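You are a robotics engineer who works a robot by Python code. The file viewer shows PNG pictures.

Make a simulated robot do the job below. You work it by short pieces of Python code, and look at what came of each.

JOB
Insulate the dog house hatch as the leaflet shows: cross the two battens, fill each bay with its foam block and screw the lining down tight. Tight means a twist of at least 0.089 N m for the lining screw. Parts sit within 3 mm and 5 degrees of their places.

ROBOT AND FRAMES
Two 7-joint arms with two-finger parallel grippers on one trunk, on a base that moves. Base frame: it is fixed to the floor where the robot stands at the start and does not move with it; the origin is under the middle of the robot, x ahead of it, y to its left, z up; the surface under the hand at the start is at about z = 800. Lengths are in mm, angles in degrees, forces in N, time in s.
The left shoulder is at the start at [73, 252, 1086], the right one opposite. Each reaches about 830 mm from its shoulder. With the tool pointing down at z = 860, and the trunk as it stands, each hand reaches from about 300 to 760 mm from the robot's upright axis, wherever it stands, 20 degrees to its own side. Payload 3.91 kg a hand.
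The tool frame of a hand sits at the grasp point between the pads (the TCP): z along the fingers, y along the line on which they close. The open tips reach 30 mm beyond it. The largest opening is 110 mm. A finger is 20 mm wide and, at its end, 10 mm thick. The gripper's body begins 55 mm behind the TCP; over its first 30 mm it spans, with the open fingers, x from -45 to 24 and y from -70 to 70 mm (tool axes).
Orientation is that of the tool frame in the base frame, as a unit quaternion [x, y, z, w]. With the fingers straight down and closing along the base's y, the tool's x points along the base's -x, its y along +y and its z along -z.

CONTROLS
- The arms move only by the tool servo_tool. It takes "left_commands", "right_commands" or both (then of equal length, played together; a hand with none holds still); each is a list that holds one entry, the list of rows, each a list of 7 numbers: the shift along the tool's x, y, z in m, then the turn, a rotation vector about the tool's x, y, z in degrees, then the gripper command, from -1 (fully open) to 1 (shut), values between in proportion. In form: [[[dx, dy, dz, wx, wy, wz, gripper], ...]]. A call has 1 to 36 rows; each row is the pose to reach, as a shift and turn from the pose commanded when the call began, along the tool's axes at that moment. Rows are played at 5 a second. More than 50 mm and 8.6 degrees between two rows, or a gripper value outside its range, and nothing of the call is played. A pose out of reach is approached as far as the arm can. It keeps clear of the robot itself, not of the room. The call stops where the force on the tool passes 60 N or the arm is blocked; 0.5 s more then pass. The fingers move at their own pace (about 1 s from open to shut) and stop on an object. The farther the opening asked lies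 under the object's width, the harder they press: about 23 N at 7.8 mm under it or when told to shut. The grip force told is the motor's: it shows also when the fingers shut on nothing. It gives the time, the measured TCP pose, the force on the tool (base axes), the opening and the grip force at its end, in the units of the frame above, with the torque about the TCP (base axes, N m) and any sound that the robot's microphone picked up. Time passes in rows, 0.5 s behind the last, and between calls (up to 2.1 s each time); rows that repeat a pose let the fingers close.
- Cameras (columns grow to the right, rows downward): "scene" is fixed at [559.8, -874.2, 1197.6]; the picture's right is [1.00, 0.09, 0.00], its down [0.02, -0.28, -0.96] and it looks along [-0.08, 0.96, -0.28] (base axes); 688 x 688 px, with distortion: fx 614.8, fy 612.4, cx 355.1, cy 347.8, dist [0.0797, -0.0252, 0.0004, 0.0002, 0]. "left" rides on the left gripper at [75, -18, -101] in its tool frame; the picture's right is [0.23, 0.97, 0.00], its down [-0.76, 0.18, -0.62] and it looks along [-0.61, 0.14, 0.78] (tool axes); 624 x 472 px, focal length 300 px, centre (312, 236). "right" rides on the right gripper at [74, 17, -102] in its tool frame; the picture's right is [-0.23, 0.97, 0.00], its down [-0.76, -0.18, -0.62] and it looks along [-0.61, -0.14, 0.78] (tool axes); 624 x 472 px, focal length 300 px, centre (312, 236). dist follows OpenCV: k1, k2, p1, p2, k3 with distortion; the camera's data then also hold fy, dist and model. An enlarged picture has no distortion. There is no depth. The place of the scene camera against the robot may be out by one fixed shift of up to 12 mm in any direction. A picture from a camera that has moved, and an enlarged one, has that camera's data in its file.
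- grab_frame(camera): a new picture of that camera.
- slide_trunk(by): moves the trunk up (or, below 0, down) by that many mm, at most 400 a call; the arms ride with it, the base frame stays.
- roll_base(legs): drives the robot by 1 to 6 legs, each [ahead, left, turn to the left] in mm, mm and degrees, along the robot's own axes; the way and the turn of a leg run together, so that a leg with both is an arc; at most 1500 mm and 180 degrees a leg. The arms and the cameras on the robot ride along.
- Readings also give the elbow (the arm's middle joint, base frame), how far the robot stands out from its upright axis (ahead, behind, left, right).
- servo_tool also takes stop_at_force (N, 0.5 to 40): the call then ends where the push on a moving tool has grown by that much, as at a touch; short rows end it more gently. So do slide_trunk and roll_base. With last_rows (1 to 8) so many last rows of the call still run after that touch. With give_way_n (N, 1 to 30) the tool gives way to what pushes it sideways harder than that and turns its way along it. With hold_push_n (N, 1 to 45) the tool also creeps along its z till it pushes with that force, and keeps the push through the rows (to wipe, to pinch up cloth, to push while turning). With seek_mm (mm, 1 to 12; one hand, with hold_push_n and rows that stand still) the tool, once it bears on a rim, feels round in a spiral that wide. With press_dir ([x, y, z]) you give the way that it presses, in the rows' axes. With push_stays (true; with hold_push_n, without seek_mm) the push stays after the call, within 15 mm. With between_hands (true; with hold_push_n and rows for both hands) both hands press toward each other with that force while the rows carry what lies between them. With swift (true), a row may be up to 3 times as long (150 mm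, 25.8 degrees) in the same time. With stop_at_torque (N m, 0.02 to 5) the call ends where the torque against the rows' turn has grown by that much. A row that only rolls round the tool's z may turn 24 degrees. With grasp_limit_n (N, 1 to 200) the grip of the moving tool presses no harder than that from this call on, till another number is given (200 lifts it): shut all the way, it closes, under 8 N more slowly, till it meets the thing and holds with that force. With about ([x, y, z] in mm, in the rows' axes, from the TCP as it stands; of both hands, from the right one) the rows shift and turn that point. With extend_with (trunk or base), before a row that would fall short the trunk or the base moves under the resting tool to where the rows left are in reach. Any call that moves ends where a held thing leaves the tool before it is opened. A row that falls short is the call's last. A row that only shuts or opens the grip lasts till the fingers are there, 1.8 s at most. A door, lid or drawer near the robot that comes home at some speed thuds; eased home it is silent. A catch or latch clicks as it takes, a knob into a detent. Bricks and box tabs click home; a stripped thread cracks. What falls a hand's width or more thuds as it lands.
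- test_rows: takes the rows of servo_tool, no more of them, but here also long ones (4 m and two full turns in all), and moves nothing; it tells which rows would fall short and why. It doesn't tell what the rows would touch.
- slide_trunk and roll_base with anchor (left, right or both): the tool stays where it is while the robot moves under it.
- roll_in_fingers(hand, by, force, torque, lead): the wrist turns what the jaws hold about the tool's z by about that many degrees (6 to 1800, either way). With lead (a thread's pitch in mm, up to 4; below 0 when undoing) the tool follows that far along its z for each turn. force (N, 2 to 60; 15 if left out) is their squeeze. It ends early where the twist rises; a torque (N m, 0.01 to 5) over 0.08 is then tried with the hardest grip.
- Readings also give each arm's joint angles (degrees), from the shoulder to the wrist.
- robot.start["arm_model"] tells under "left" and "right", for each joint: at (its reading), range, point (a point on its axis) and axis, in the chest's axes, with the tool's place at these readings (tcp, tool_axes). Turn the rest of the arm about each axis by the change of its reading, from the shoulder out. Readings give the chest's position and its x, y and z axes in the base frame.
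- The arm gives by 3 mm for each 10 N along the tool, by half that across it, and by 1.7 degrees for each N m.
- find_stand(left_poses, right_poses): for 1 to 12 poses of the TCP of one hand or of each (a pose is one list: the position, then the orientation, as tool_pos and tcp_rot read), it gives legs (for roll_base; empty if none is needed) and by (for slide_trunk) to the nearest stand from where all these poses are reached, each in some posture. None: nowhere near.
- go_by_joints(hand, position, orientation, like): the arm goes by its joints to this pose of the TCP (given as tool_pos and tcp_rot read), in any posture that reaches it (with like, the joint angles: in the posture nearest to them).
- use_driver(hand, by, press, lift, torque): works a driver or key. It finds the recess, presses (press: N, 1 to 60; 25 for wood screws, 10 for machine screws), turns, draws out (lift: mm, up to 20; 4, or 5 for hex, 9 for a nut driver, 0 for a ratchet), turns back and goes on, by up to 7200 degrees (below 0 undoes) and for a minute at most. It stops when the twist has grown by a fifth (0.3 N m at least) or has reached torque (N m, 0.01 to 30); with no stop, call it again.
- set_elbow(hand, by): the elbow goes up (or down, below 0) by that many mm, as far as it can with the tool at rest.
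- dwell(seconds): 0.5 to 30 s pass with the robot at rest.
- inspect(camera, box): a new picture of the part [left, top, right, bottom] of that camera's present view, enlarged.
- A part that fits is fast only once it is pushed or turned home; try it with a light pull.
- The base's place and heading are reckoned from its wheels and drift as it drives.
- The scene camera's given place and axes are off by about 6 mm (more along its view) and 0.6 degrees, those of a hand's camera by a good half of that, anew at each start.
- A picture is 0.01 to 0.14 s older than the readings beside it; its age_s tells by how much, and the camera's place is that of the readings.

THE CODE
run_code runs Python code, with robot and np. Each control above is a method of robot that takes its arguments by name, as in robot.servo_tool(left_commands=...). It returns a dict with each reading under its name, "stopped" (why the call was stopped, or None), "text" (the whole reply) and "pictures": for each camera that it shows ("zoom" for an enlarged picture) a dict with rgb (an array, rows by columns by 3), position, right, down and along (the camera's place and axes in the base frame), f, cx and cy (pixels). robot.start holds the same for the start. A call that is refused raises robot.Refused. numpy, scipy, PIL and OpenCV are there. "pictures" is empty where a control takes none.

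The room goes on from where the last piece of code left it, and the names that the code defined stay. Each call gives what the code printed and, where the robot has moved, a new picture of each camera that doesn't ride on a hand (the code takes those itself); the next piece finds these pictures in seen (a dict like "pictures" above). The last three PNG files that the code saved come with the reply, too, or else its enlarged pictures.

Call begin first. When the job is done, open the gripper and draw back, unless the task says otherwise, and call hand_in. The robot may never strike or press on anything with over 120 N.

Request:
begin()

```text
The code runs in /workdir/runs/start0.
t: 0.0
left_tool_pos: [413.6, 306.1, 1163.9]
left_tcp_rot: [0.0, 1.0, 0.001, 0.0]
left_wrist_force: [-0.2, 0.1, -0.3]
left_moment: [0.02, -0.04, 0.0]
left_width: 110.1
left_finger_force: 0.1
left_joint angles: [14.9, 133.7, 40.4, 105.2, 134.9, -93.4, 38.5]
left_elbow: [162.6, 476.9, 1313.2]
right_tool_pos: [362.5, -47.2, 1202.0]
right_tcp_rot: [0.001, 1.0, 0.0, 0.0]
right_wrist_force: [-0.6, -0.1, 0.0]
right_moment: [0.02, 0.0, 0.02]
right_width: 110.3
right_finger_force: 0.1
right_joint angles: [147.8, 16.5, -65.4, 97.5, -56.8, 115.2, -85.4]
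right_elbow: [357.2, -320.2, 1246.5]
trunk travel left (down, up): [-350.0, 164.0]
robot x, y, heading: [1.0, 2.1, -0.0]
stands out: [466.0, 306.0, 561.0, 390.0]
chest position: [55.8, -0.4, 1096.5]
chest axes: [[0.8595, 0.0, -0.5112], [0.0, 1.0, 0.0], [0.5112, 0.0, 0.8595]]
at 0 s; pictures: scene
```

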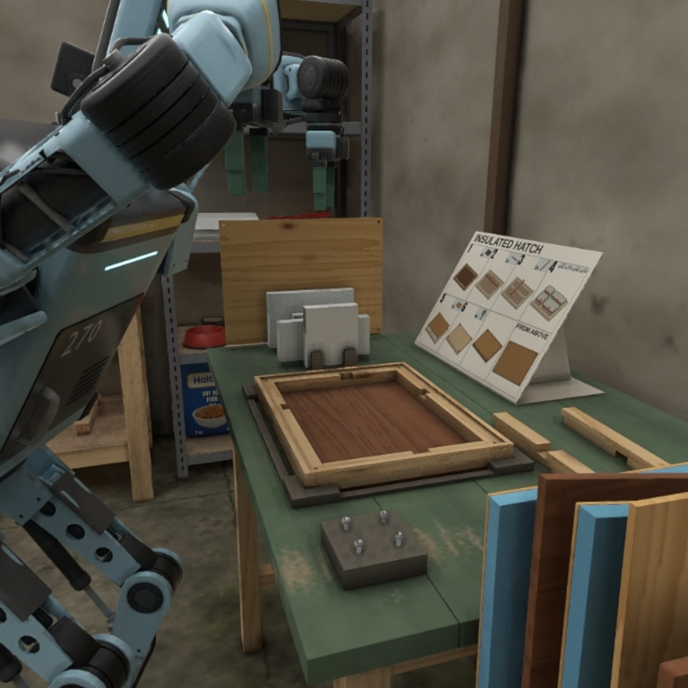

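```python
from PIL import Image
import json
def save(p,name):
    Image.fromarray(p['rgb']).save(name)
print(robot.start.keys())
print(robot.start['arm_model'])
for c in ['left','right']:
    r=robot.grab_frame(camera=c)
    p=r['pictures'][c]; save(p,c+'.png')
    print({k:v for k,v in p.items() if k!='rgb'})
r=robot.inspect(camera='scene',box=[410,220,610,420])
save(r['pictures']['zoom'],'z.png')
print({k:v for k,v in r['pictures']['zoom'].items() if k!='rgb'})
```

```text
dict_keys(['stopped', 'text', 't', 'left_tool_pos', 'left_tcp_rot', 'left_wrist_force', 'left_moment', 'left_width', 'left_finger_force', 'left_joint angles', 'left_elbow', 'right_tool_pos', 'right_tcp_rot', 'right_wrist_force', 'right_moment', 'right_width', 'right_finger_force', 'right_joint angles', 'right_elbow', 'trunk travel left (down, up)', 'robot x, y, heading', 'stands out', 'chest position', 'chest axes', 'pictures', 'arm_model'])
{'left': {'at': [14.85, 133.69, 40.36, 105.23, 134.88, -93.36, 38.53], 'range': [[-66.0, 170.0], [-23.0, 147.0], [-147.0, 147.0], [2.0, 144.0], [-164.0, 164.0], [-115.0, 115.0], [-172.0, 172.0]], 'point': [[20.0, 182.0, 0.0], [20.0, 252.0, 0.0], [2.3, 324.2, 66.7], [-20.4, 479.2, 241.6], [42.4, 435.5, 310.3], [176.3, 305.7, 404.2], [204.5, 305.7, 357.0]], 'axis': [[0.0, -1.0, 0.0], [0.9666, 0.0, 0.2563], [0.177, -0.7231, -0.6676], [0.7672, 0.5263, -0.3666], [-0.6413, 0.6216, -0.4498], [-0.535, -0.7825, -0.3185], [-0.5114, -0.0001, 0.8593]], 'slides': [False, False, False, False, False, False, False], 'tcp': [273.5, 305.7, 241.0], 'tool_axes': [[-0.8593, -0.0003, -0.5114], [-0.0003, 1.0, -0.0001], [0.5114, 0.0001, -0.8593]]}, 'right': {'at': [147.83, 16.5, -65.44, 97.5, -56.76, 115.16, -85.42], 'range': [[-66.0, 170.0], [-23.0, 147.0], [-147.0, 147.0], [2.0, 144.0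], [-164.0, 164.0], [-115.0, 115.0], [-172.0, 172.0]], 'point': [[20.0, -182.0, 0.0], [20.0, -252.0, 0.0], [71.0, -280.4, 81.0], [183.5, -320.4, 283.3], [170.4, -236.8, 341.6], [112.1, -48.4, 410.6], [140.2, -48.3, 363.4]], 'axis': [[0.0, -1.0, 0.0], [0.8464, 0.0, -0.5325], [0.5106, -0.2841, 0.8116], [-0.8327, -0.3986, 0.3844], [-0.2791, 0.9016, 0.3304], [-0.8564, -0.0781, -0.5103], [0.5117, 0.0016, -0.8591]], 'slides': [False, False, False, False, False, False, False], 'tcp': [209.3, -48.1, 247.4], 'tool_axes': [[-0.8591, 0.0018, -0.5117], [0.0007, 1.0, 0.0023], [0.5117, 0.0016, -0.8591]]}}
{'position': array([ 339.1,  288.4, 1265.3]), 'right': array([-0.2271,  0.9739,  0.0016]), 'down': array([0.7613, 0.1765, 0.6239]), 'along': array([ 0.6073,  0.1429, -0.7815]), 'f': 299.9, 'cx': 312.0, 'cy': 236.0, 'age_s': 0.025}
{'position': array([ 288. ,  -31.4, 1304.3]), 'right': array([0.2282, 0.9736, 0.001 ]), 'down': array([ 0.7617, -0.1792,  0.6226]), 'along': array([ 0.6064, -0.1413, -0.7825]), 'f': 299.9, 'cx': 312.0, 'cy': 236.0, 'age_s': 0.047}
{'position': array([ 559.8, -874.2, 1197.6]), 'right': array([0.9963, 0.0859, 0.    ]), 'down': array([ 0.0239, -0.2775, -0.9604]), 'along': array([-0.0825,  0.9569, -0.2785]), 'f': 2113.4, 'cx': -182.5, 'cy': 439.3, 'age_s': 0.045}
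at 0 s; pictures: left.png, right.png, z.png
```

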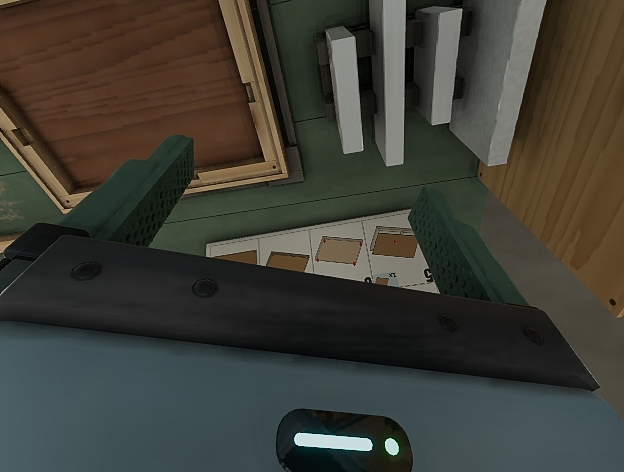

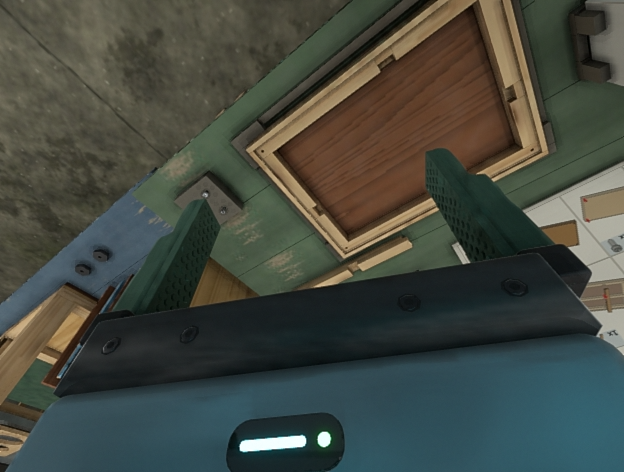

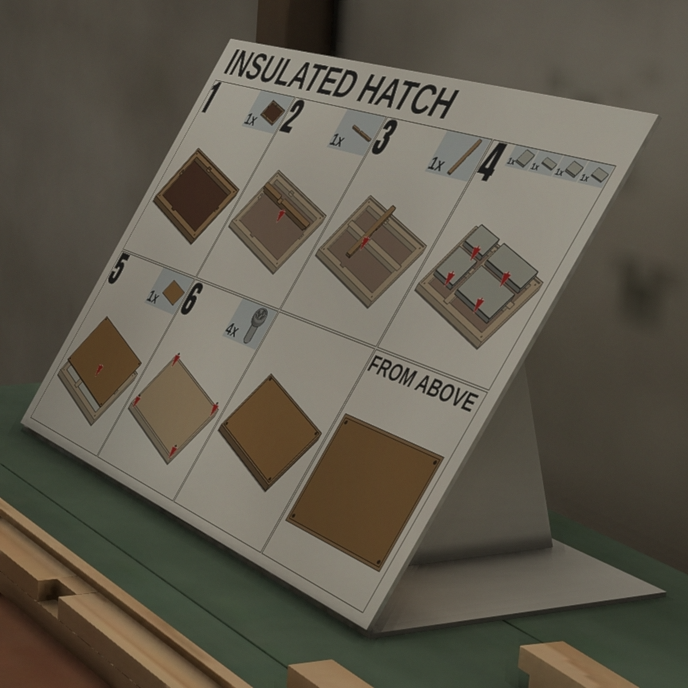

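```python
def zoom(cam,box,name):
    r=robot.inspect(camera=cam,box=box)
    p=r['pictures']['zoom']; save(p,name); return p
Z1=zoom('scene',[230,330,560,560],'z1.png')
Z2=zoom('scene',[200,200,400,400],'z2.png')
Z3=zoom('scene',[460,380,688,608],'z3.png')
```

```text
at 0 s; pictures: z1.png, z2.png, z3.png
```

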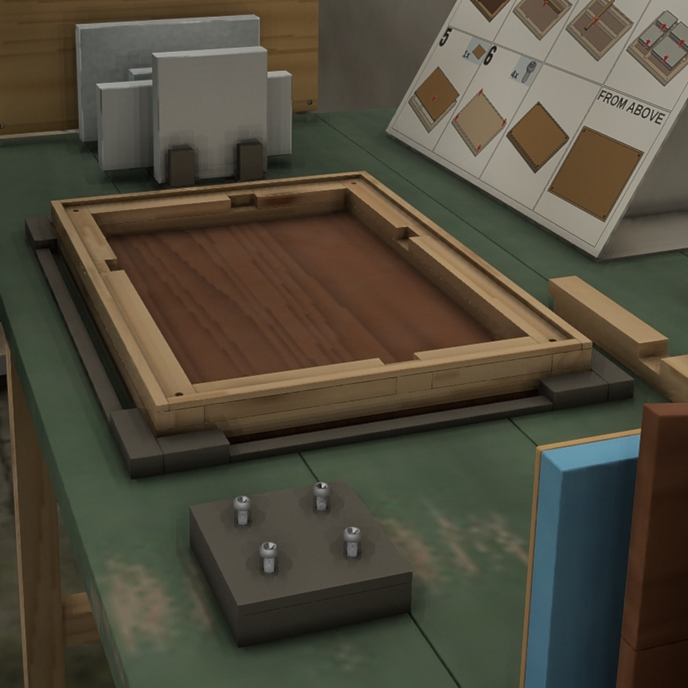

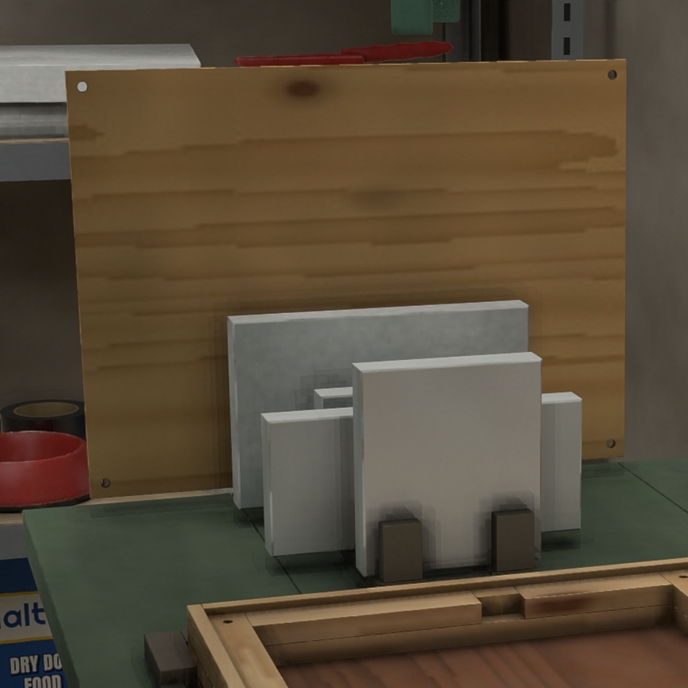

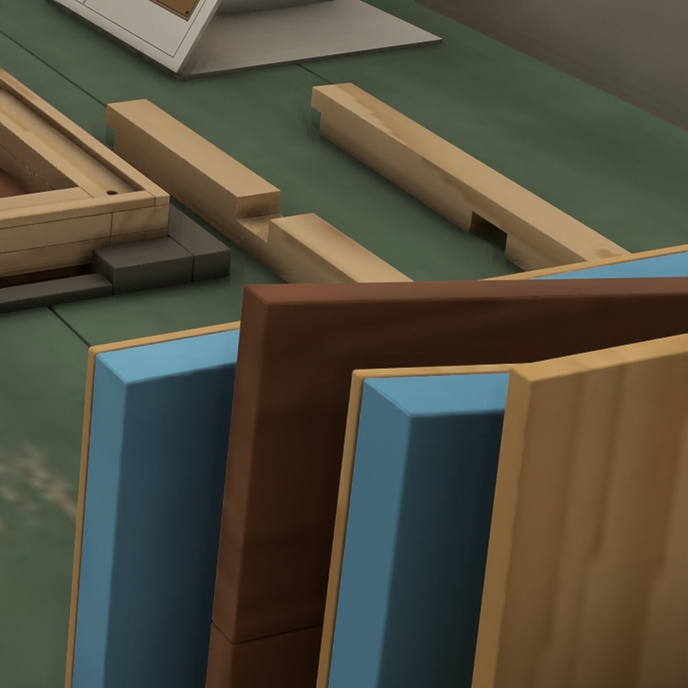

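```python
import cv2
from scipy.spatial.transform import Rotation as Rot
np.set_printoptions(precision=2,suppress=True,linewidth=150)
S=robot.start
def upd(r):
    global S
    if 'left_tool_pos' in r: S=r
    return r
def pose(h):
    return np.array(S[h+'_tool_pos'],float), Rot.from_quat(S[h+'_tcp_rot']).as_matrix()
def ray(p,u,v):
    if 'dist' in p and p['dist'] is not None:
        K=np.array([[p['f'],0,p['cx']],[0,p.get('fy',p['f']),p['cy']],[0,0,1]])
        x,y=cv2.undistortPoints(np.array([[[u,v]]],float),K,np.array(p['dist'],float))[0,0]
    else:
        x=(u-p['cx'])/p['f']; y=(v-p['cy'])/p['f']
    d=np.array(p['along'])+x*np.array(p['right'])+y*np.array(p['down'])
    return np.array(p['position'],float), d/np.linalg.norm(d)
def onz(p,u,v,z):
    o,d=ray(p,u,v); return o+d*(z-o[2])/d[2]
def proj(p,X):
    X=np.atleast_2d(np.array(X,float))-np.array(p['position'])
    M=np.array([p['right'],p['down'],p['along']]).T
    c=X@np.linalg.inv(M).T
    return np.c_[p['cx']+p['f']*c[:,0]/c[:,2],p['cy']+p['f']*c[:,1]/c[:,2]]
def tri(obs):
    A=np.zeros((3,3));b=np.zeros(3);rs=[]
    for p,u,v in obs:
        o,d=ray(p,u,v); M=np.eye(3)-np.outer(d,d); A+=M; b+=M@o; rs.append((o,M))
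    X=np.linalg.solve(A,b)
    return X,[round(float(np.linalg.norm(M@(X-o))),2) for o,M in rs]
sc=robot.start['pictures']['scene']
print({k:v for k,v in sc.items() if k!='rgb'})
for n,(u,v,z) in dict(tableFR=(308,657,800),tableFL=(207,349,800),frA=(255,376,835),frB=(404,362,835),frC=(513,444,835),frD=(306,474,835),screwblk=(372,533,825),foam=(335,368,800),linL=(226,345,800),linR=(382,334,800),batS=(497,413,820),batL=(565,408,820),leafA=(416,342,800),leafB=(519,405,800)).items():
    print(n,onz(sc,u,v,z))
```

```text
{'position': array([ 559.8, -874.2, 1197.6]), 'right': array([1.  , 0.09, 0.  ]), 'down': array([ 0.02, -0.28, -0.96]), 'along': array([-0.08,  0.96, -0.28]), 'f': 614.8, 'cx': 355.1, 'cy': 347.8, 'fy': 612.4, 'dist': array([ 0.08, -0.03,  0.  ,  0.  ,  0.  ]), 'model': 'radial', 'age_s': 0.045}
tableFR [ 483.05 -445.73  800.  ]
tableFL [103.97 452.92 800.  ]
frA [286.39 171.28 835.  ]
frB [556.48 279.96 835.  ]
frC [708.2  -82.11 835.  ]
frD [ 440.21 -193.32  835.  ]
screwblk [ 528.14 -298.39  825.  ]
foam [413.31 337.09 800.  ]
linL [137.51 489.57 800.  ]
linR [498.73 622.5  800.  ]
batS [707.57  66.56 820.  ]
batL [820.38  99.29 820.  ]
leafA [583.24 554.45 800.  ]
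leafB [758.42 157.52 800.  ]
at 0 s; pictures: none, as the robot has not moved
```

```python
GR={'left':-1.0,'right':-1.0}
def Rz(a): return Rot.from_euler('z',a,degrees=True).as_matrix()
def Ry(a): return Rot.from_euler('y',a,degrees=True).as_matrix()
def Rx(a): return Rot.from_euler('x',a,degrees=True).as_matrix()
R0=np.array([[-1,0,0],[0,1,0],[0,0,-1]],float)
def down(yaw=0,tilt=0): # tilt>0: fingers point back toward the robot, camera looks down
    return Rz(yaw)@Ry(tilt)@R0
def gw(w): return float(np.clip(1-2*w/110.,-1,1))
def mkrows(h,way,step=35,astep=7,g=None,hold=0,p0=None,Rs=None):
    if p0 is None: p0,Rs=pose(h)
    g=GR[h] if g is None else g
    rows=[];pp,RR=p0,Rs
    for p,R in way:
        p=np.array(p,float); R=RR if R is None else R
        rv=Rot.from_matrix(RR.T@R).as_rotvec()
        n=int(max(1,np.ceil(np.linalg.norm(p-pp)/step),np.ceil(np.degrees(np.linalg.norm(rv))/astep)))
        for i in range(1,n+1):
            pi=pp+(p-pp)*i/n; Ri=RR@Rot.from_rotvec(rv*i/n).as_matrix()
            rows.append(list(Rs.T@(pi-p0)/1000)+list(np.degrees(Rot.from_matrix(Rs.T@Ri).as_rotvec()))+[g])
        pp,RR=p,R
    rows+= [rows[-1]]*hold
    return [[float(x) for x in r] for r in rows]
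def st(h):
    p,R=pose(h)
    print(h,'pos',p,'z',R[:,2],'y',R[:,1],'F',S[h+'_wrist_force'],'M',S[h+'_moment'],'w',S[h+'_width'],'gf',S[h+'_finger_force'],'J',S[h+'_joint angles'],'stop',S.get('stopped'))
def test(h,p,R):
    r=robot.test_rows(**{h+'_commands':[mkrows(h,[(p,R)],step=50,astep=8.5)[-36:]]}); print(r['text'])
def move(h,p,R=None,step=35,astep=7,hold=1,quiet=False,**kw):
    p=np.array(p,float)
    for k in range(4):
        rows=mkrows(h,[(p,R)],step,astep,hold=hold)
        r=upd(robot.servo_tool(**{h+'_commands':[rows[:36]]},**kw))
        if len(rows)-hold<=36 or r['stopped']: break
    if not quiet: st(h)
    return r
def snap(c,name=None):
    p=robot.grab_frame(camera=c)['pictures'][c]
    if name: save(p,name)
    return p
print(down(0,38)[:,2])
test('left',[420,150,1150],down(22,38))
test('right',[600,-200,1150],down(0,38))
```

```text
[-0.62  0.   -0.79]
every row is in reach
right hand would fall short: row 5, 6 (row 5: joint 3, 6 at its end (1 is at the shoulder); short by 37.0 mm and 5.0 degrees; no clear posture reaches the last pose from here; it does with the base 200.0 mm ahead and 0.0 to the left; with extend_with the robot looks for a place from which the rows are in reach)
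at 0 s; pictures: scene
```

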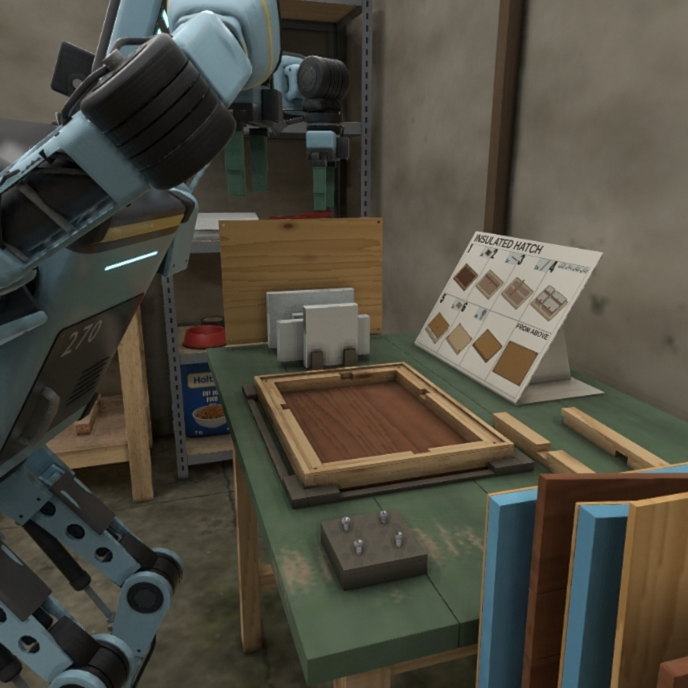

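```python
test('right',[520,-230,1180],down(10,-10))
move('right',[520,-230,1180],down(10,-10))
P1=snap('right','a.png')
move('left',[400,200,1200],down(10,-25))
P2=snap('left','b.png')
```

```text
every row is in reach
right pos [ 519.7 -232.3 1179. ] z [ 0.17  0.03 -0.99] y [-0.17  0.99  0.  ] F [-0.6, -0.2, 0.1] M [0.02, 0.01, 0.0] w 110.3 gf 0.2 J [149.0, 40.2, -81.2, 88.4, -74.4, 109.4, -137.5] stop None
left pos [ 399.8  200.8 1198. ] z [ 0.42  0.07 -0.91] y [-0.17  0.98 -0.  ] F [-1.0, 0.7, -1.0] M [0.02, -0.03, -0.02] w 110.1 gf 0.1 J [17.1, 140.4, 56.8, 117.6, 123.9, -81.4, 71.9] stop None
at 3 s; pictures: scene, a.png, b.png
```

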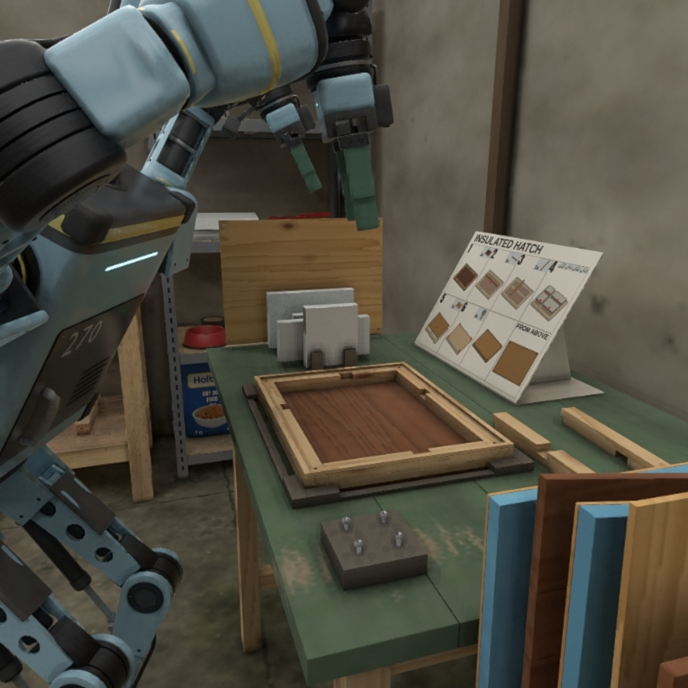

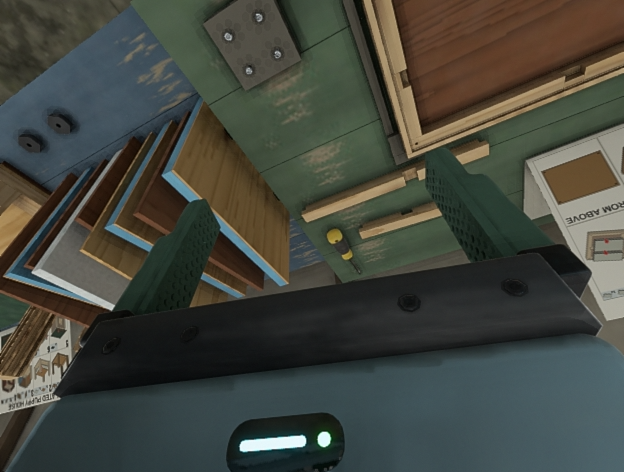

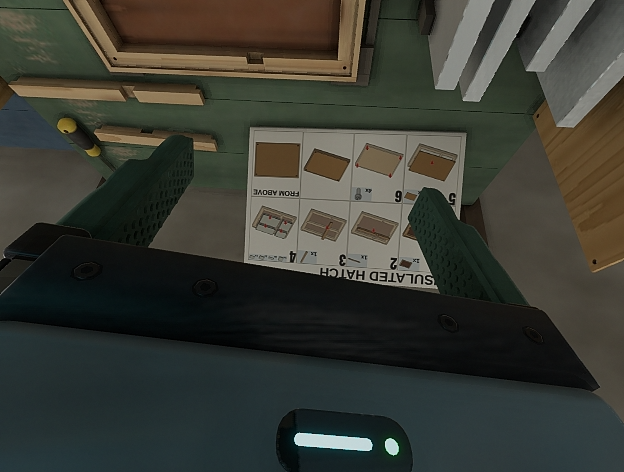

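```python
def zoomr(cam,box,name,rot=True):
    p=robot.inspect(camera=cam,box=box)['pictures']['zoom']
    im=Image.fromarray(p['rgb'])
    if rot: im=im.rotate(180)
    im.save(name); return p
ZL=zoomr('left',[245,180,365,280],'z1.png')
ZL2=zoomr('left',[345,125,465,280],'z2.png')
ZD=zoom('right',[290,160,450,290],'z3.png')
print(onz(P1,335,237,812),onz(P1,360,274,803))
```

```text
[ 944.4  -186.71  812.  ] [1113.82 -116.7   803.  ]
at 3 s; pictures: z1.png, z2.png, z3.png
```

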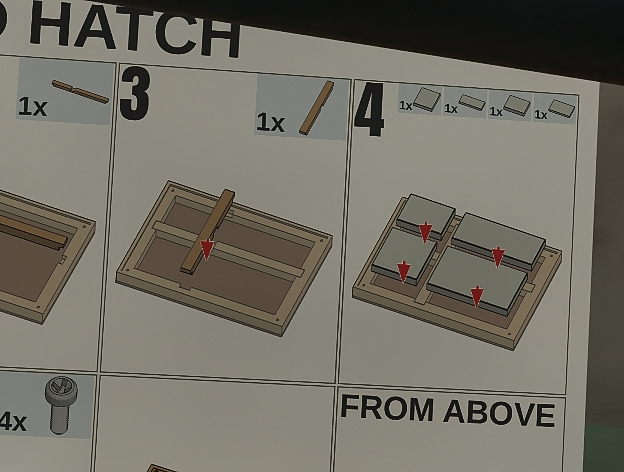

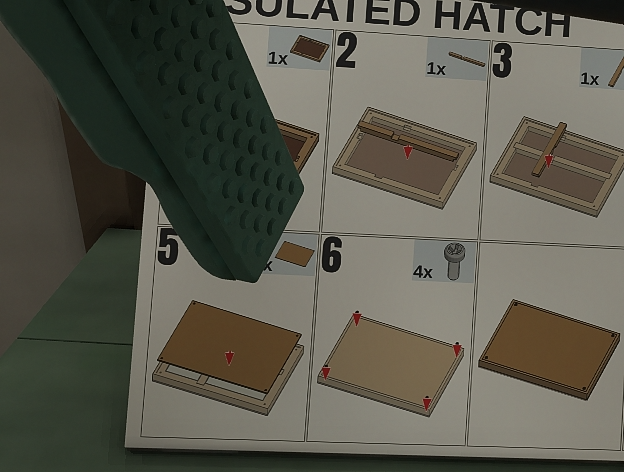

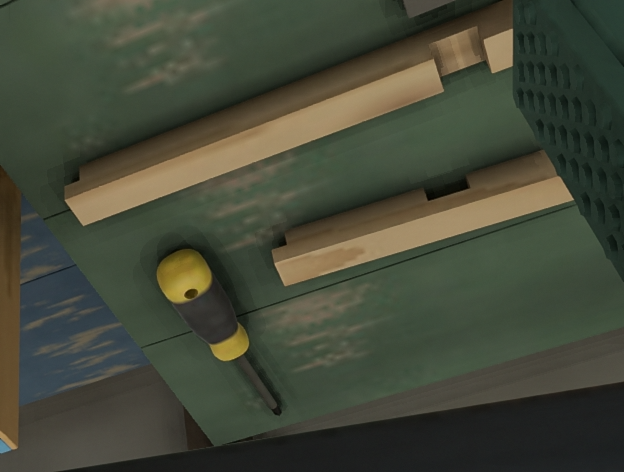

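```python
TH=22.5
def T(u,v,z): return Rz(TH)@np.array([u,v,z],float)
def Ti(p): return Rz(-TH)@np.array(p,float)
def P7(p,R): return [float(x) for x in p]+[float(x) for x in Rot.from_matrix(R).as_quat()]
for nm,ps in dict(longb=[P7(T(680,-380,840),down(TH+90))],longb2=[P7(T(680,-380,840),down(TH-90))],shortb=[P7(T(795,-340,840),down(TH+90))],drv=[P7(T(850,-534,835),down(TH))],
   allb=[P7(T(795,-340,840),down(TH+90)),P7(T(480,-150,850),down(TH+90)),P7(T(480,-80,850),down(TH))]).items():
    r=robot.find_stand(right_poses=ps); print(nm,r['text'])
Zs=zoom('scene',[100,430,358,688],'z1.png')
```

```text
longb legs: [[150.0, 0.0, 0.0], [0.0, 0.0, 15.0]]
by: 0.0
longb2 legs: [[150.0, 0.0, 0.0], [0.0, 0.0, 15.0]]
by: 0.0
shortb legs: [[225.0, 0.0, 0.0], [0.0, 0.0, 30.0]]
by: 0.0
drv legs: [[225.0, -150.0, 0.0], [0.0, 0.0, 60.0]]
by: 0.0
allb legs: [[225.0, -75.0, 0.0], [0.0, 0.0, 30.0]]
by: 0.0
at 3 s; pictures: scene, z1.png
```

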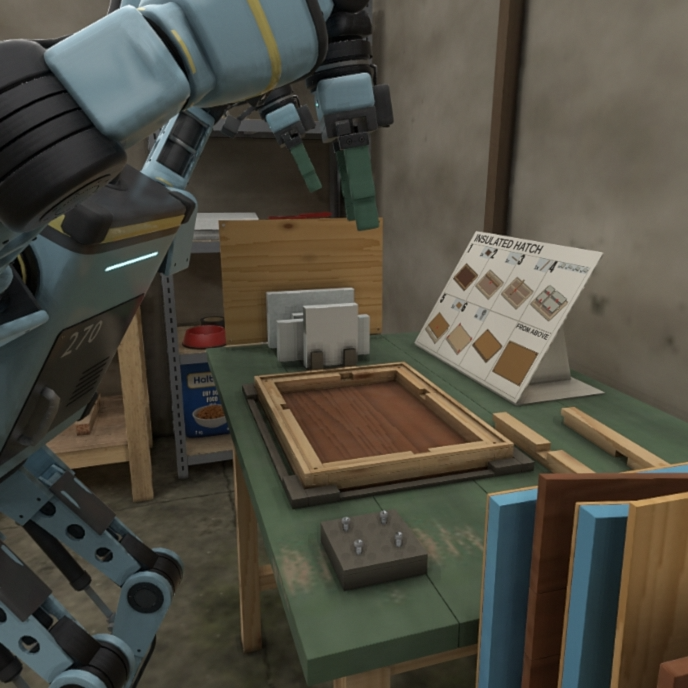

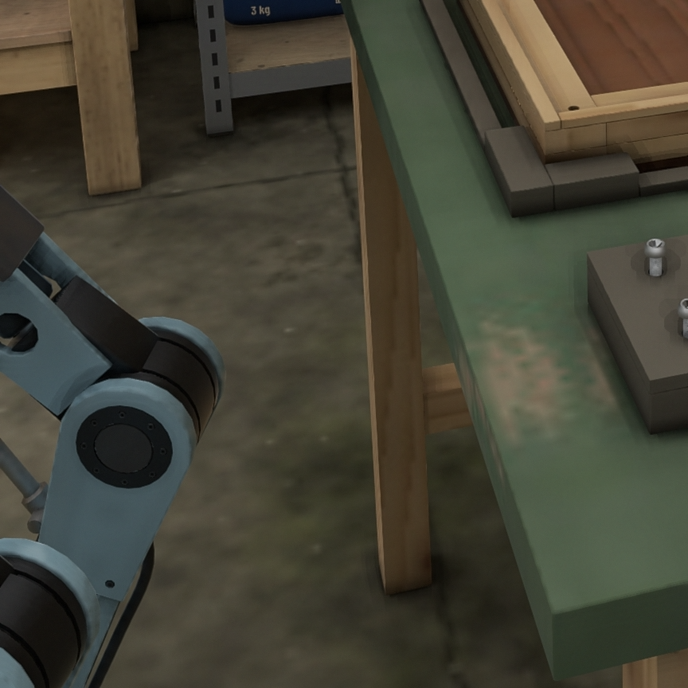

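```python
r=upd(robot.roll_base(legs=[[0,0,22.5],[0,-150,0]]))
print(r['text'])
```

```text
t: 6.4
left_tool_pos: [347.7, 203.0, 1198.4]
left_tcp_rot: [-0.279, 0.935, 0.062, 0.208]
left_wrist_force: [0.7, 0.3, 1.9]
left_moment: [0.04, -0.01, -0.02]
left_width: 110.1
left_finger_force: 0.0
left_joint angles: [17.1, 140.4, 56.8, 117.6, 123.9, -81.4, 71.8]
left_elbow: [23.6, 329.4, 1344.8]
right_tool_pos: [627.7, -146.3, 1179.2]
right_tcp_rot: [-0.284, 0.955, 0.026, 0.082]
right_wrist_force: [-0.3, -0.2, 0.6]
right_moment: [0.01, 0.03, -0.02]
right_width: 110.3
right_finger_force: 0.0
right_joint angles: [149.1, 40.2, -81.2, 88.4, -74.4, 109.4, -137.3]
right_elbow: [519.3, -419.0, 1220.5]
trunk travel left (down, up): [-349.0, 165.0]
robot x, y, heading: [59.7, -139.1, 23.3]
stands out: [556.0, 306.0, 519.0, 519.0]
chest position: [110.2, -116.3, 1095.2]
chest axes: [[0.7887, 0.3403, -0.5121], [-0.3952, 0.9186, 0.0018], [0.471, 0.201, 0.8589]]
at 6 s; pictures: scene
```

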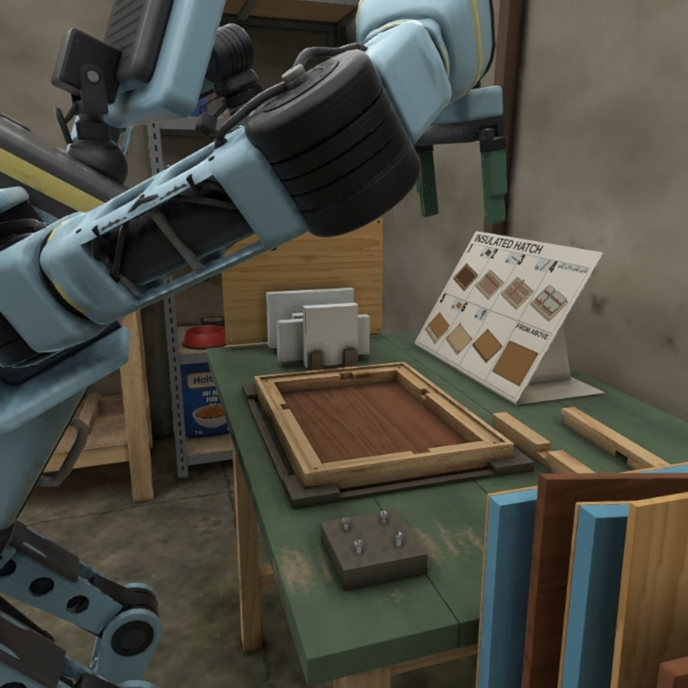

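```python
def onv(p,u,v,vv):
    o,d=ray(p,u,v); o=Ti(o); d=Ti(d); return o+d*(vv-o[1])/d[1]
def onu(p,u,v,uu):
    o,d=ray(p,u,v); o=Ti(o); d=Ti(d); return o+d*(uu-o[0])/d[0]
for nm,(u,v) in dict(handle=(90,432),handle2=(55,480),belly=(20,510),knee=(160,620),chest=(128,340),hip=(40,545)).items():
    print(nm,onv(sc,u,v,-150),onv(sc,u,v,-230))
for nm,ps in dict(longb=[P7(T(680,-380,840),down(TH+90))],shortb=[P7(T(795,-340,840),down(TH+90))],drv=[P7(T(850,-534,835),down(TH))]).items():
    r=robot.find_stand(right_poses=ps); print(nm,r['text'])
print(Ti([59.7,-139.1,0]))
```

```text
handle [  73.19 -150.    844.21] [  83.23 -230.    876.64]
handle2 [  22.73 -150.    779.3 ] [  37.41 -230.    817.68]
belly [ -24.05 -150.    741.96] [  -5.08 -230.    783.77]
knee [ 140.69 -150.    518.27] [ 144.54 -230.    580.6 ]
chest [ 133.83 -150.    972.02] [ 138.31 -230.    992.72]
hip [  -6.5  -150.    683.16] [  10.86 -230.    730.36]
longb legs: [[75.0, 0.0, 0.0]]
by: -100.0
shortb legs: [[225.0, 0.0, 0.0]]
by: 0.0
drv legs: [[150.0, -75.0, 0.0], [0.0, 0.0, 30.0]]
by: 0.0
[   1.92 -151.36    0.  ]
at 6 s; pictures: scene
```

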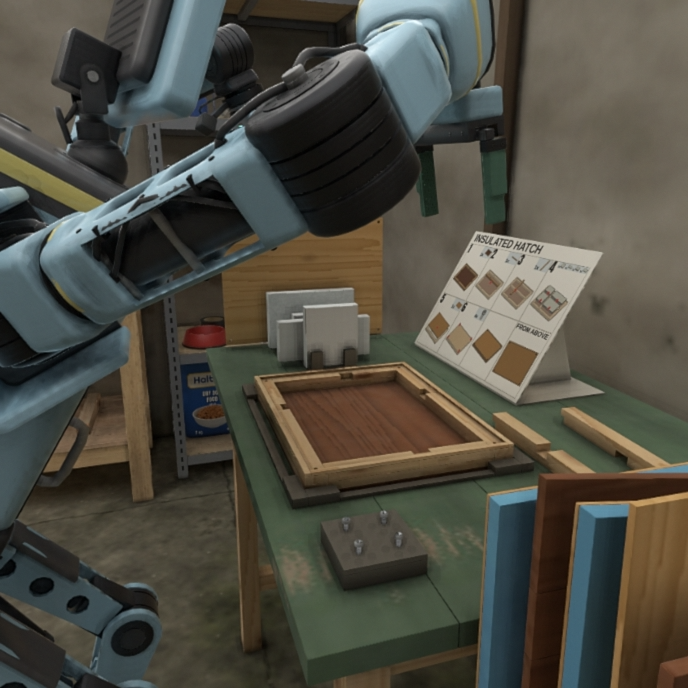

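```python
r=upd(robot.roll_base(legs=[[150,0,0]],stop_at_force=15))
print(r['text'])
P1=snap('right','a.png');P2=snap('left','b.png')
```

```text
t: 10.0
left_tool_pos: [484.0, 265.8, 1197.7]
left_tcp_rot: [-0.281, 0.935, 0.06, 0.208]
left_wrist_force: [-0.2, 0.3, 0.5]
left_moment: [-0.04, -0.03, -0.01]
left_width: 110.1
left_finger_force: 0.1
left_joint angles: [17.1, 140.4, 56.8, 117.6, 124.0, -81.4, 71.8]
left_elbow: [161.0, 391.0, 1346.2]
right_tool_pos: [766.9, -82.9, 1179.1]
right_tcp_rot: [-0.287, 0.954, 0.025, 0.082]
right_wrist_force: [-0.6, -0.3, -0.7]
right_moment: [0.0, 0.03, -0.02]
right_width: 110.3
right_finger_force: 0.0
right_joint angles: [149.1, 40.1, -81.2, 88.4, -74.4, 109.4, -137.3]
right_elbow: [661.3, -358.8, 1217.7]
trunk travel left (down, up): [-349.0, 165.0]
robot x, y, heading: [198.6, -76.2, 23.6]
stands out: [557.0, 306.0, 521.0, 516.0]
chest position: [249.2, -54.0, 1095.0]
chest axes: [[0.7874, 0.3428, -0.5123], [-0.3992, 0.9169, 0.0], [0.4697, 0.2045, 0.8588]]
at 10 s; pictures: scene, a.png, b.png
```

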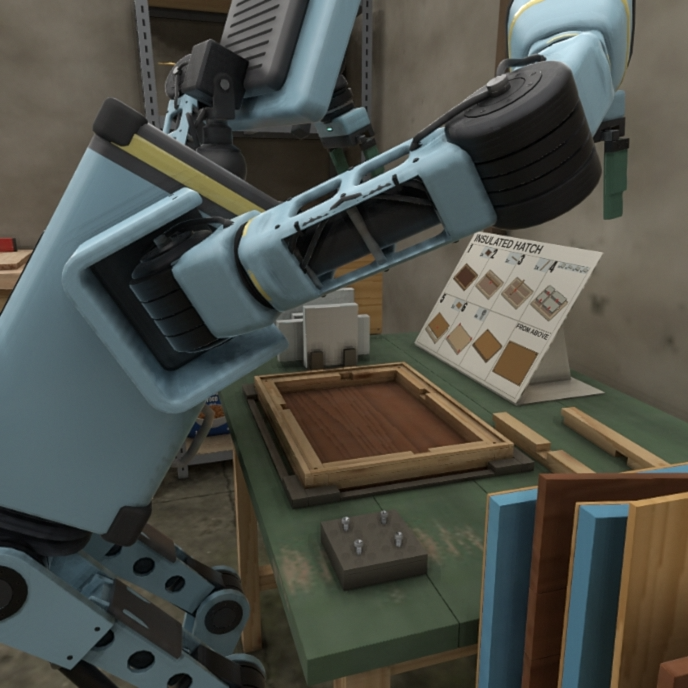

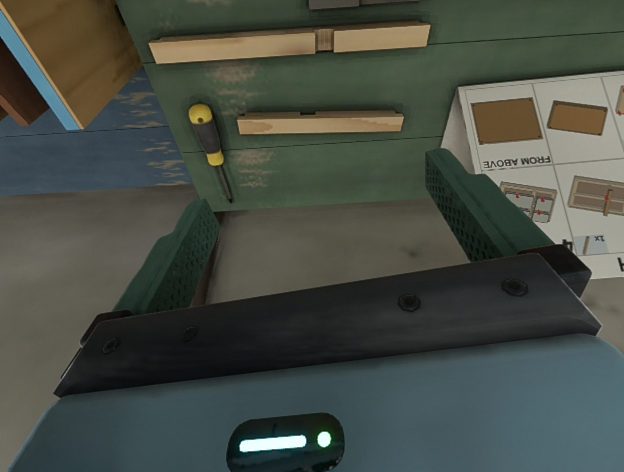

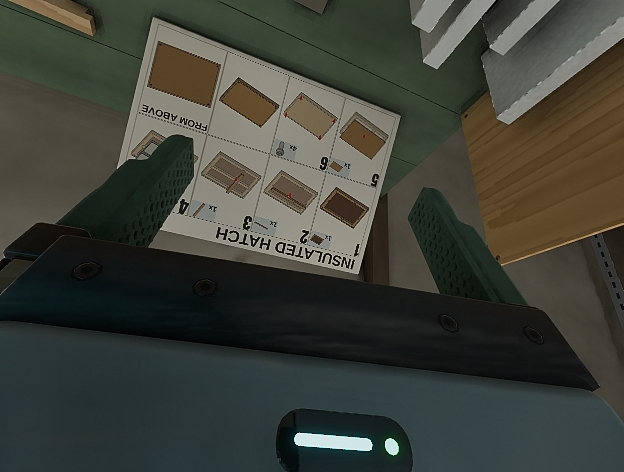

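```python
import time
def snapz(c,box=None):
    p=(robot.inspect(camera=c,box=box)['pictures']['zoom'] if box is not None else robot.grab_frame(camera=c)['pictures'][c])
    p=dict(p); p['hand']=c; p['tp'],p['tR']=pose(c) if c!='scene' else (None,None)
    return p
def hires(c,k=3,rows=(0,315)):
    # tile enlarged pictures into one large picture
    W,H=624,472; w,h=W/k,H/k
    ny=int(np.ceil((rows[1]-rows[0])/h-0.01))
    base=snapz(c)
    f=base['f']*k; cx=(base['cx'])*k; cy=(base['cy']-rows[0])*k
    out=np.zeros((ny*H,k*W,3),np.uint8)
    for j in range(ny):
        for i in range(k):
            b=[i*w,rows[0]+j*h,(i+1)*w,rows[0]+(j+1)*h]
            z=snapz(c,[float(x) for x in b])
            s=f/z['f']
            A=np.array([[s,0,cx-s*z['cx']+(s-1)*0.5],[0,s,cy-s*z['cy']+(s-1)*0.5]])
            wp=cv2.warpAffine(z['rgb'],A,(out.shape[1],out.shape[0]),flags=cv2.INTER_LINEAR,borderMode=cv2.BORDER_REPLICATE)
            out[j*H:(j+1)*H,i*W:(i+1)*W]=wp[j*H:(j+1)*H,i*W:(i+1)*W]
            if i==0 and j==0: info=(z['f'],z['cx'],z['cy'],z['rgb'].shape)
    q=dict(base); q.update(rgb=out,f=f,cx=cx,cy=cy); q['info']=info
    return q
test('right',T(480,-200,1120),down(TH+13,8))
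move('right',T(480,-200,1120),down(TH+13,8))
t0=time.time()
H1=hires('right'); print(time.time()-t0,H1['info'],H1['cx'],H1['cy'],H1['f'])
save(H1,'a.png')
```

```text
every row is in reach
right pos [ 520.8   -1.  1120.1] z [-0.12 -0.08 -0.99] y [-0.58  0.82  0.  ] F [-0.6, 0.6, 0.2] M [0.03, 0.05, -0.02] w 110.3 gf 0.1 J [149.8, 23.1, -79.6, 111.9, -48.5, 99.9, -96.4] stop None
4.188477039337158 (899.8, 936.0, 708.0, (472, 624, 3)) 936.0 708.0 899.6999999999999
at 12 s; pictures: scene, a.png
```

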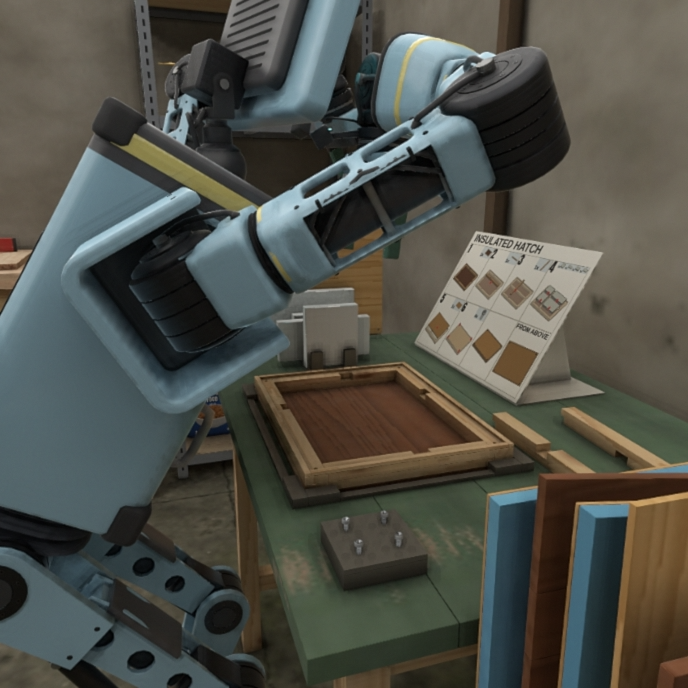

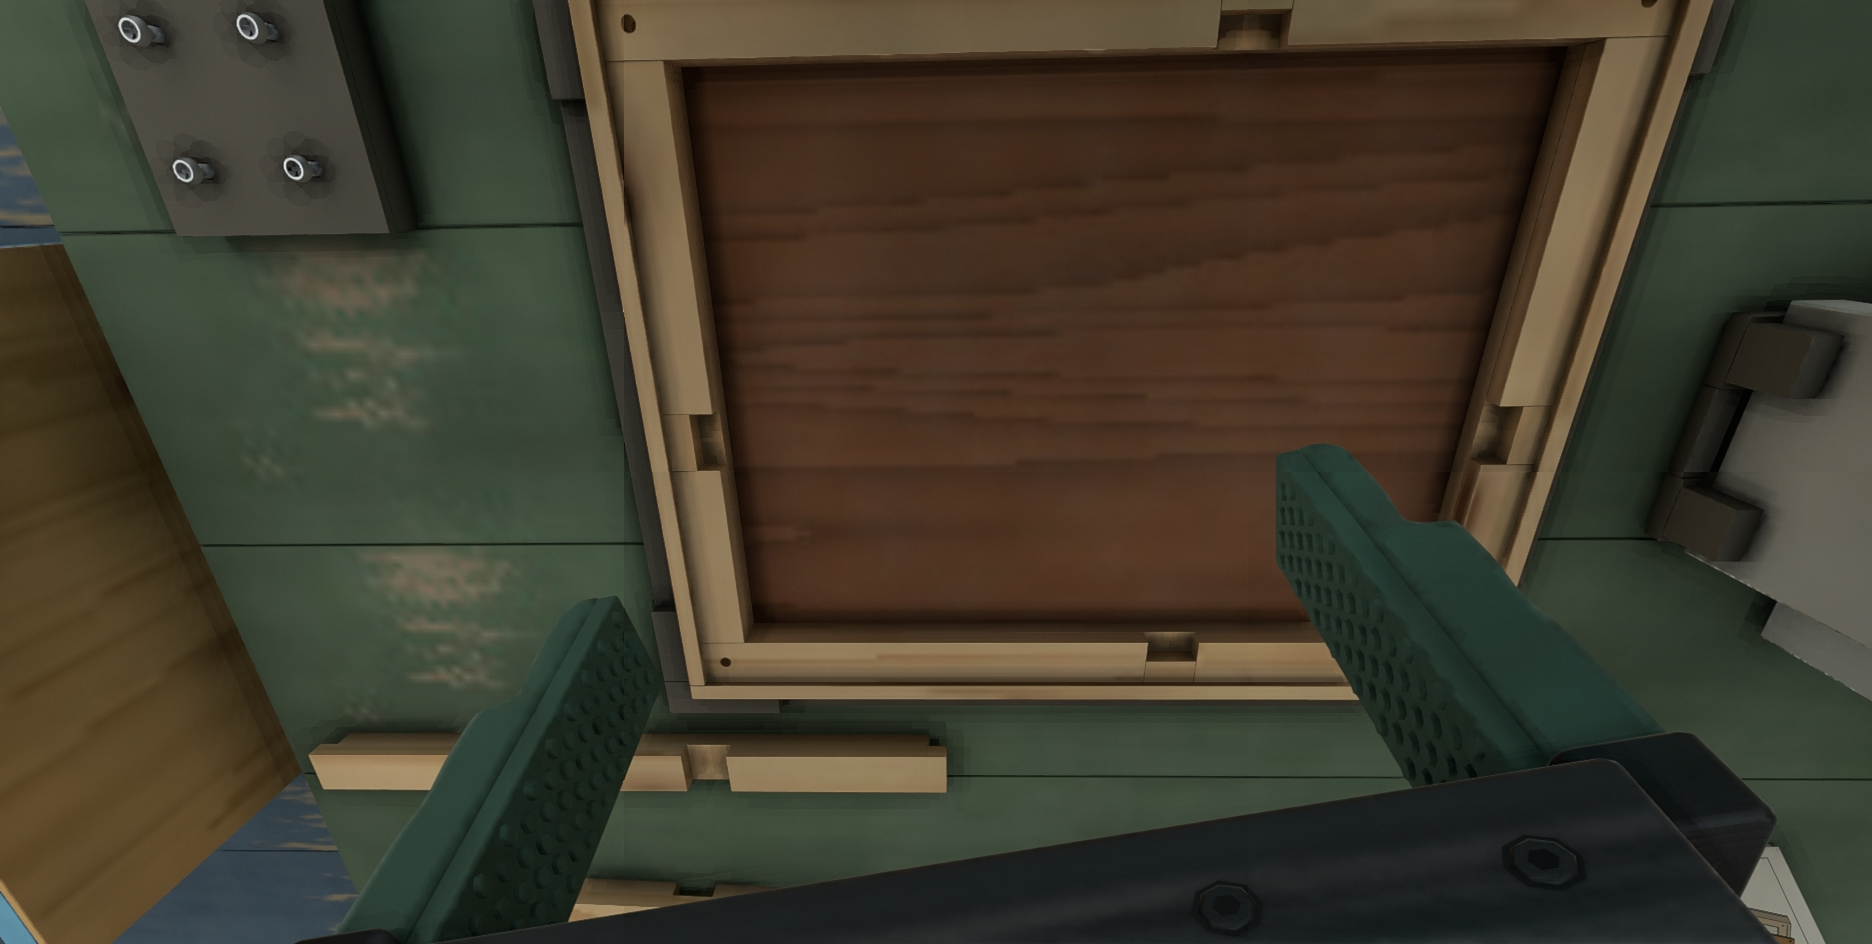

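```python
def reach(h,p,R):
    r=robot.test_rows(**{h+'_commands':[mkrows(h,[(p,R)],step=50,astep=8.5)[-36:]]})
    return 'every row is in reach' in r['text'], r['text']
VR=[H1]
for (u,v,z,yw,tl) in [(450,-230,1150,13,15),(430,-330,1000,13,10),(470,-400,1080,70,0),(520,-380,1050,105,0),(470,-130,1090,-35,5)]:
    ok,tx=reach('right',T(u,v,z),down(TH+yw,tl))
    if not ok: print((u,v,z,yw,tl),tx); continue
    move('right',T(u,v,z),down(TH+yw,tl),hold=3)
    VR.append(hires('right'))
def sheet(L,name,w=936,cols=2):
    ims=[cv2.resize(p['rgb'] if isinstance(p,dict) else p,None,fx=w/(p['rgb'] if isinstance(p,dict) else p).shape[1],fy=w/(p['rgb'] if isinstance(p,dict) else p).shape[1],interpolation=cv2.INTER_AREA) for p in L]
    h=max(i.shape[0] for i in ims); n=(len(ims)+cols-1)//cols
    o=np.zeros((n*h,cols*w,3),np.uint8)
    for k,i in enumerate(ims): o[k//cols*h:k//cols*h+i.shape[0],k%cols*w:k%cols*w+i.shape[1]]=i
    Image.fromarray(o).save(name)
sheet(VR,'a.png')
```

```text
(450, -230, 1150, 13, 15) right hand would fall short: row 1, 2 (row 1: the arm would meet the robot's body; short by 5.0 mm and 1.0 degrees; the last pose is in reach with the trunk moved by 50.0 mm; with extend_with the robot looks for a place from which the rows are in reach)
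(430, -330, 1000, 13, 10) right hand would fall short: row 3, 4 (row 3: the arm would meet the robot's body; short by 15.0 mm and 0.0 degrees; the last pose is in reach with the trunk moved by -50.0 mm; with extend_with the robot looks for a place from which the rows are in reach)
right pos [ 584.8 -189.3 1078.8] z [ 0.01  0.   -1.  ] y [-1.   -0.04 -0.01] F [0.3, 0.1, -0.6] M [-0.02, -0.03, -0.03] w 110.3 gf 0.0 J [137.4, 62.0, -65.6, 135.3, -55.5, 110.1, -167.7] stop None
(520, -380, 1050, 105, 0) right hand would fall short: row 2, 3, 4, 5 (row 2: joint 6, 7 at its end (1 is at the shoulder); short by 12.0 mm and 6.0 degrees; another posture of the arm reaches the last pose; with extend_with the robot looks for a place from which the rows are in reach)
right pos [ 486.    61.3 1091.1] z [-0.09  0.02 -1.  ] y [ 0.21  0.98 -0.  ] F [0.9, -0.9, 0.9] M [0.0, 0.01, 0.0] w 110.3 gf 0.0 J [151.9, 14.3, -84.2, 110.9, -53.3, 87.7, -45.9] stop None
at 19 s; pictures: scene, a.png
```

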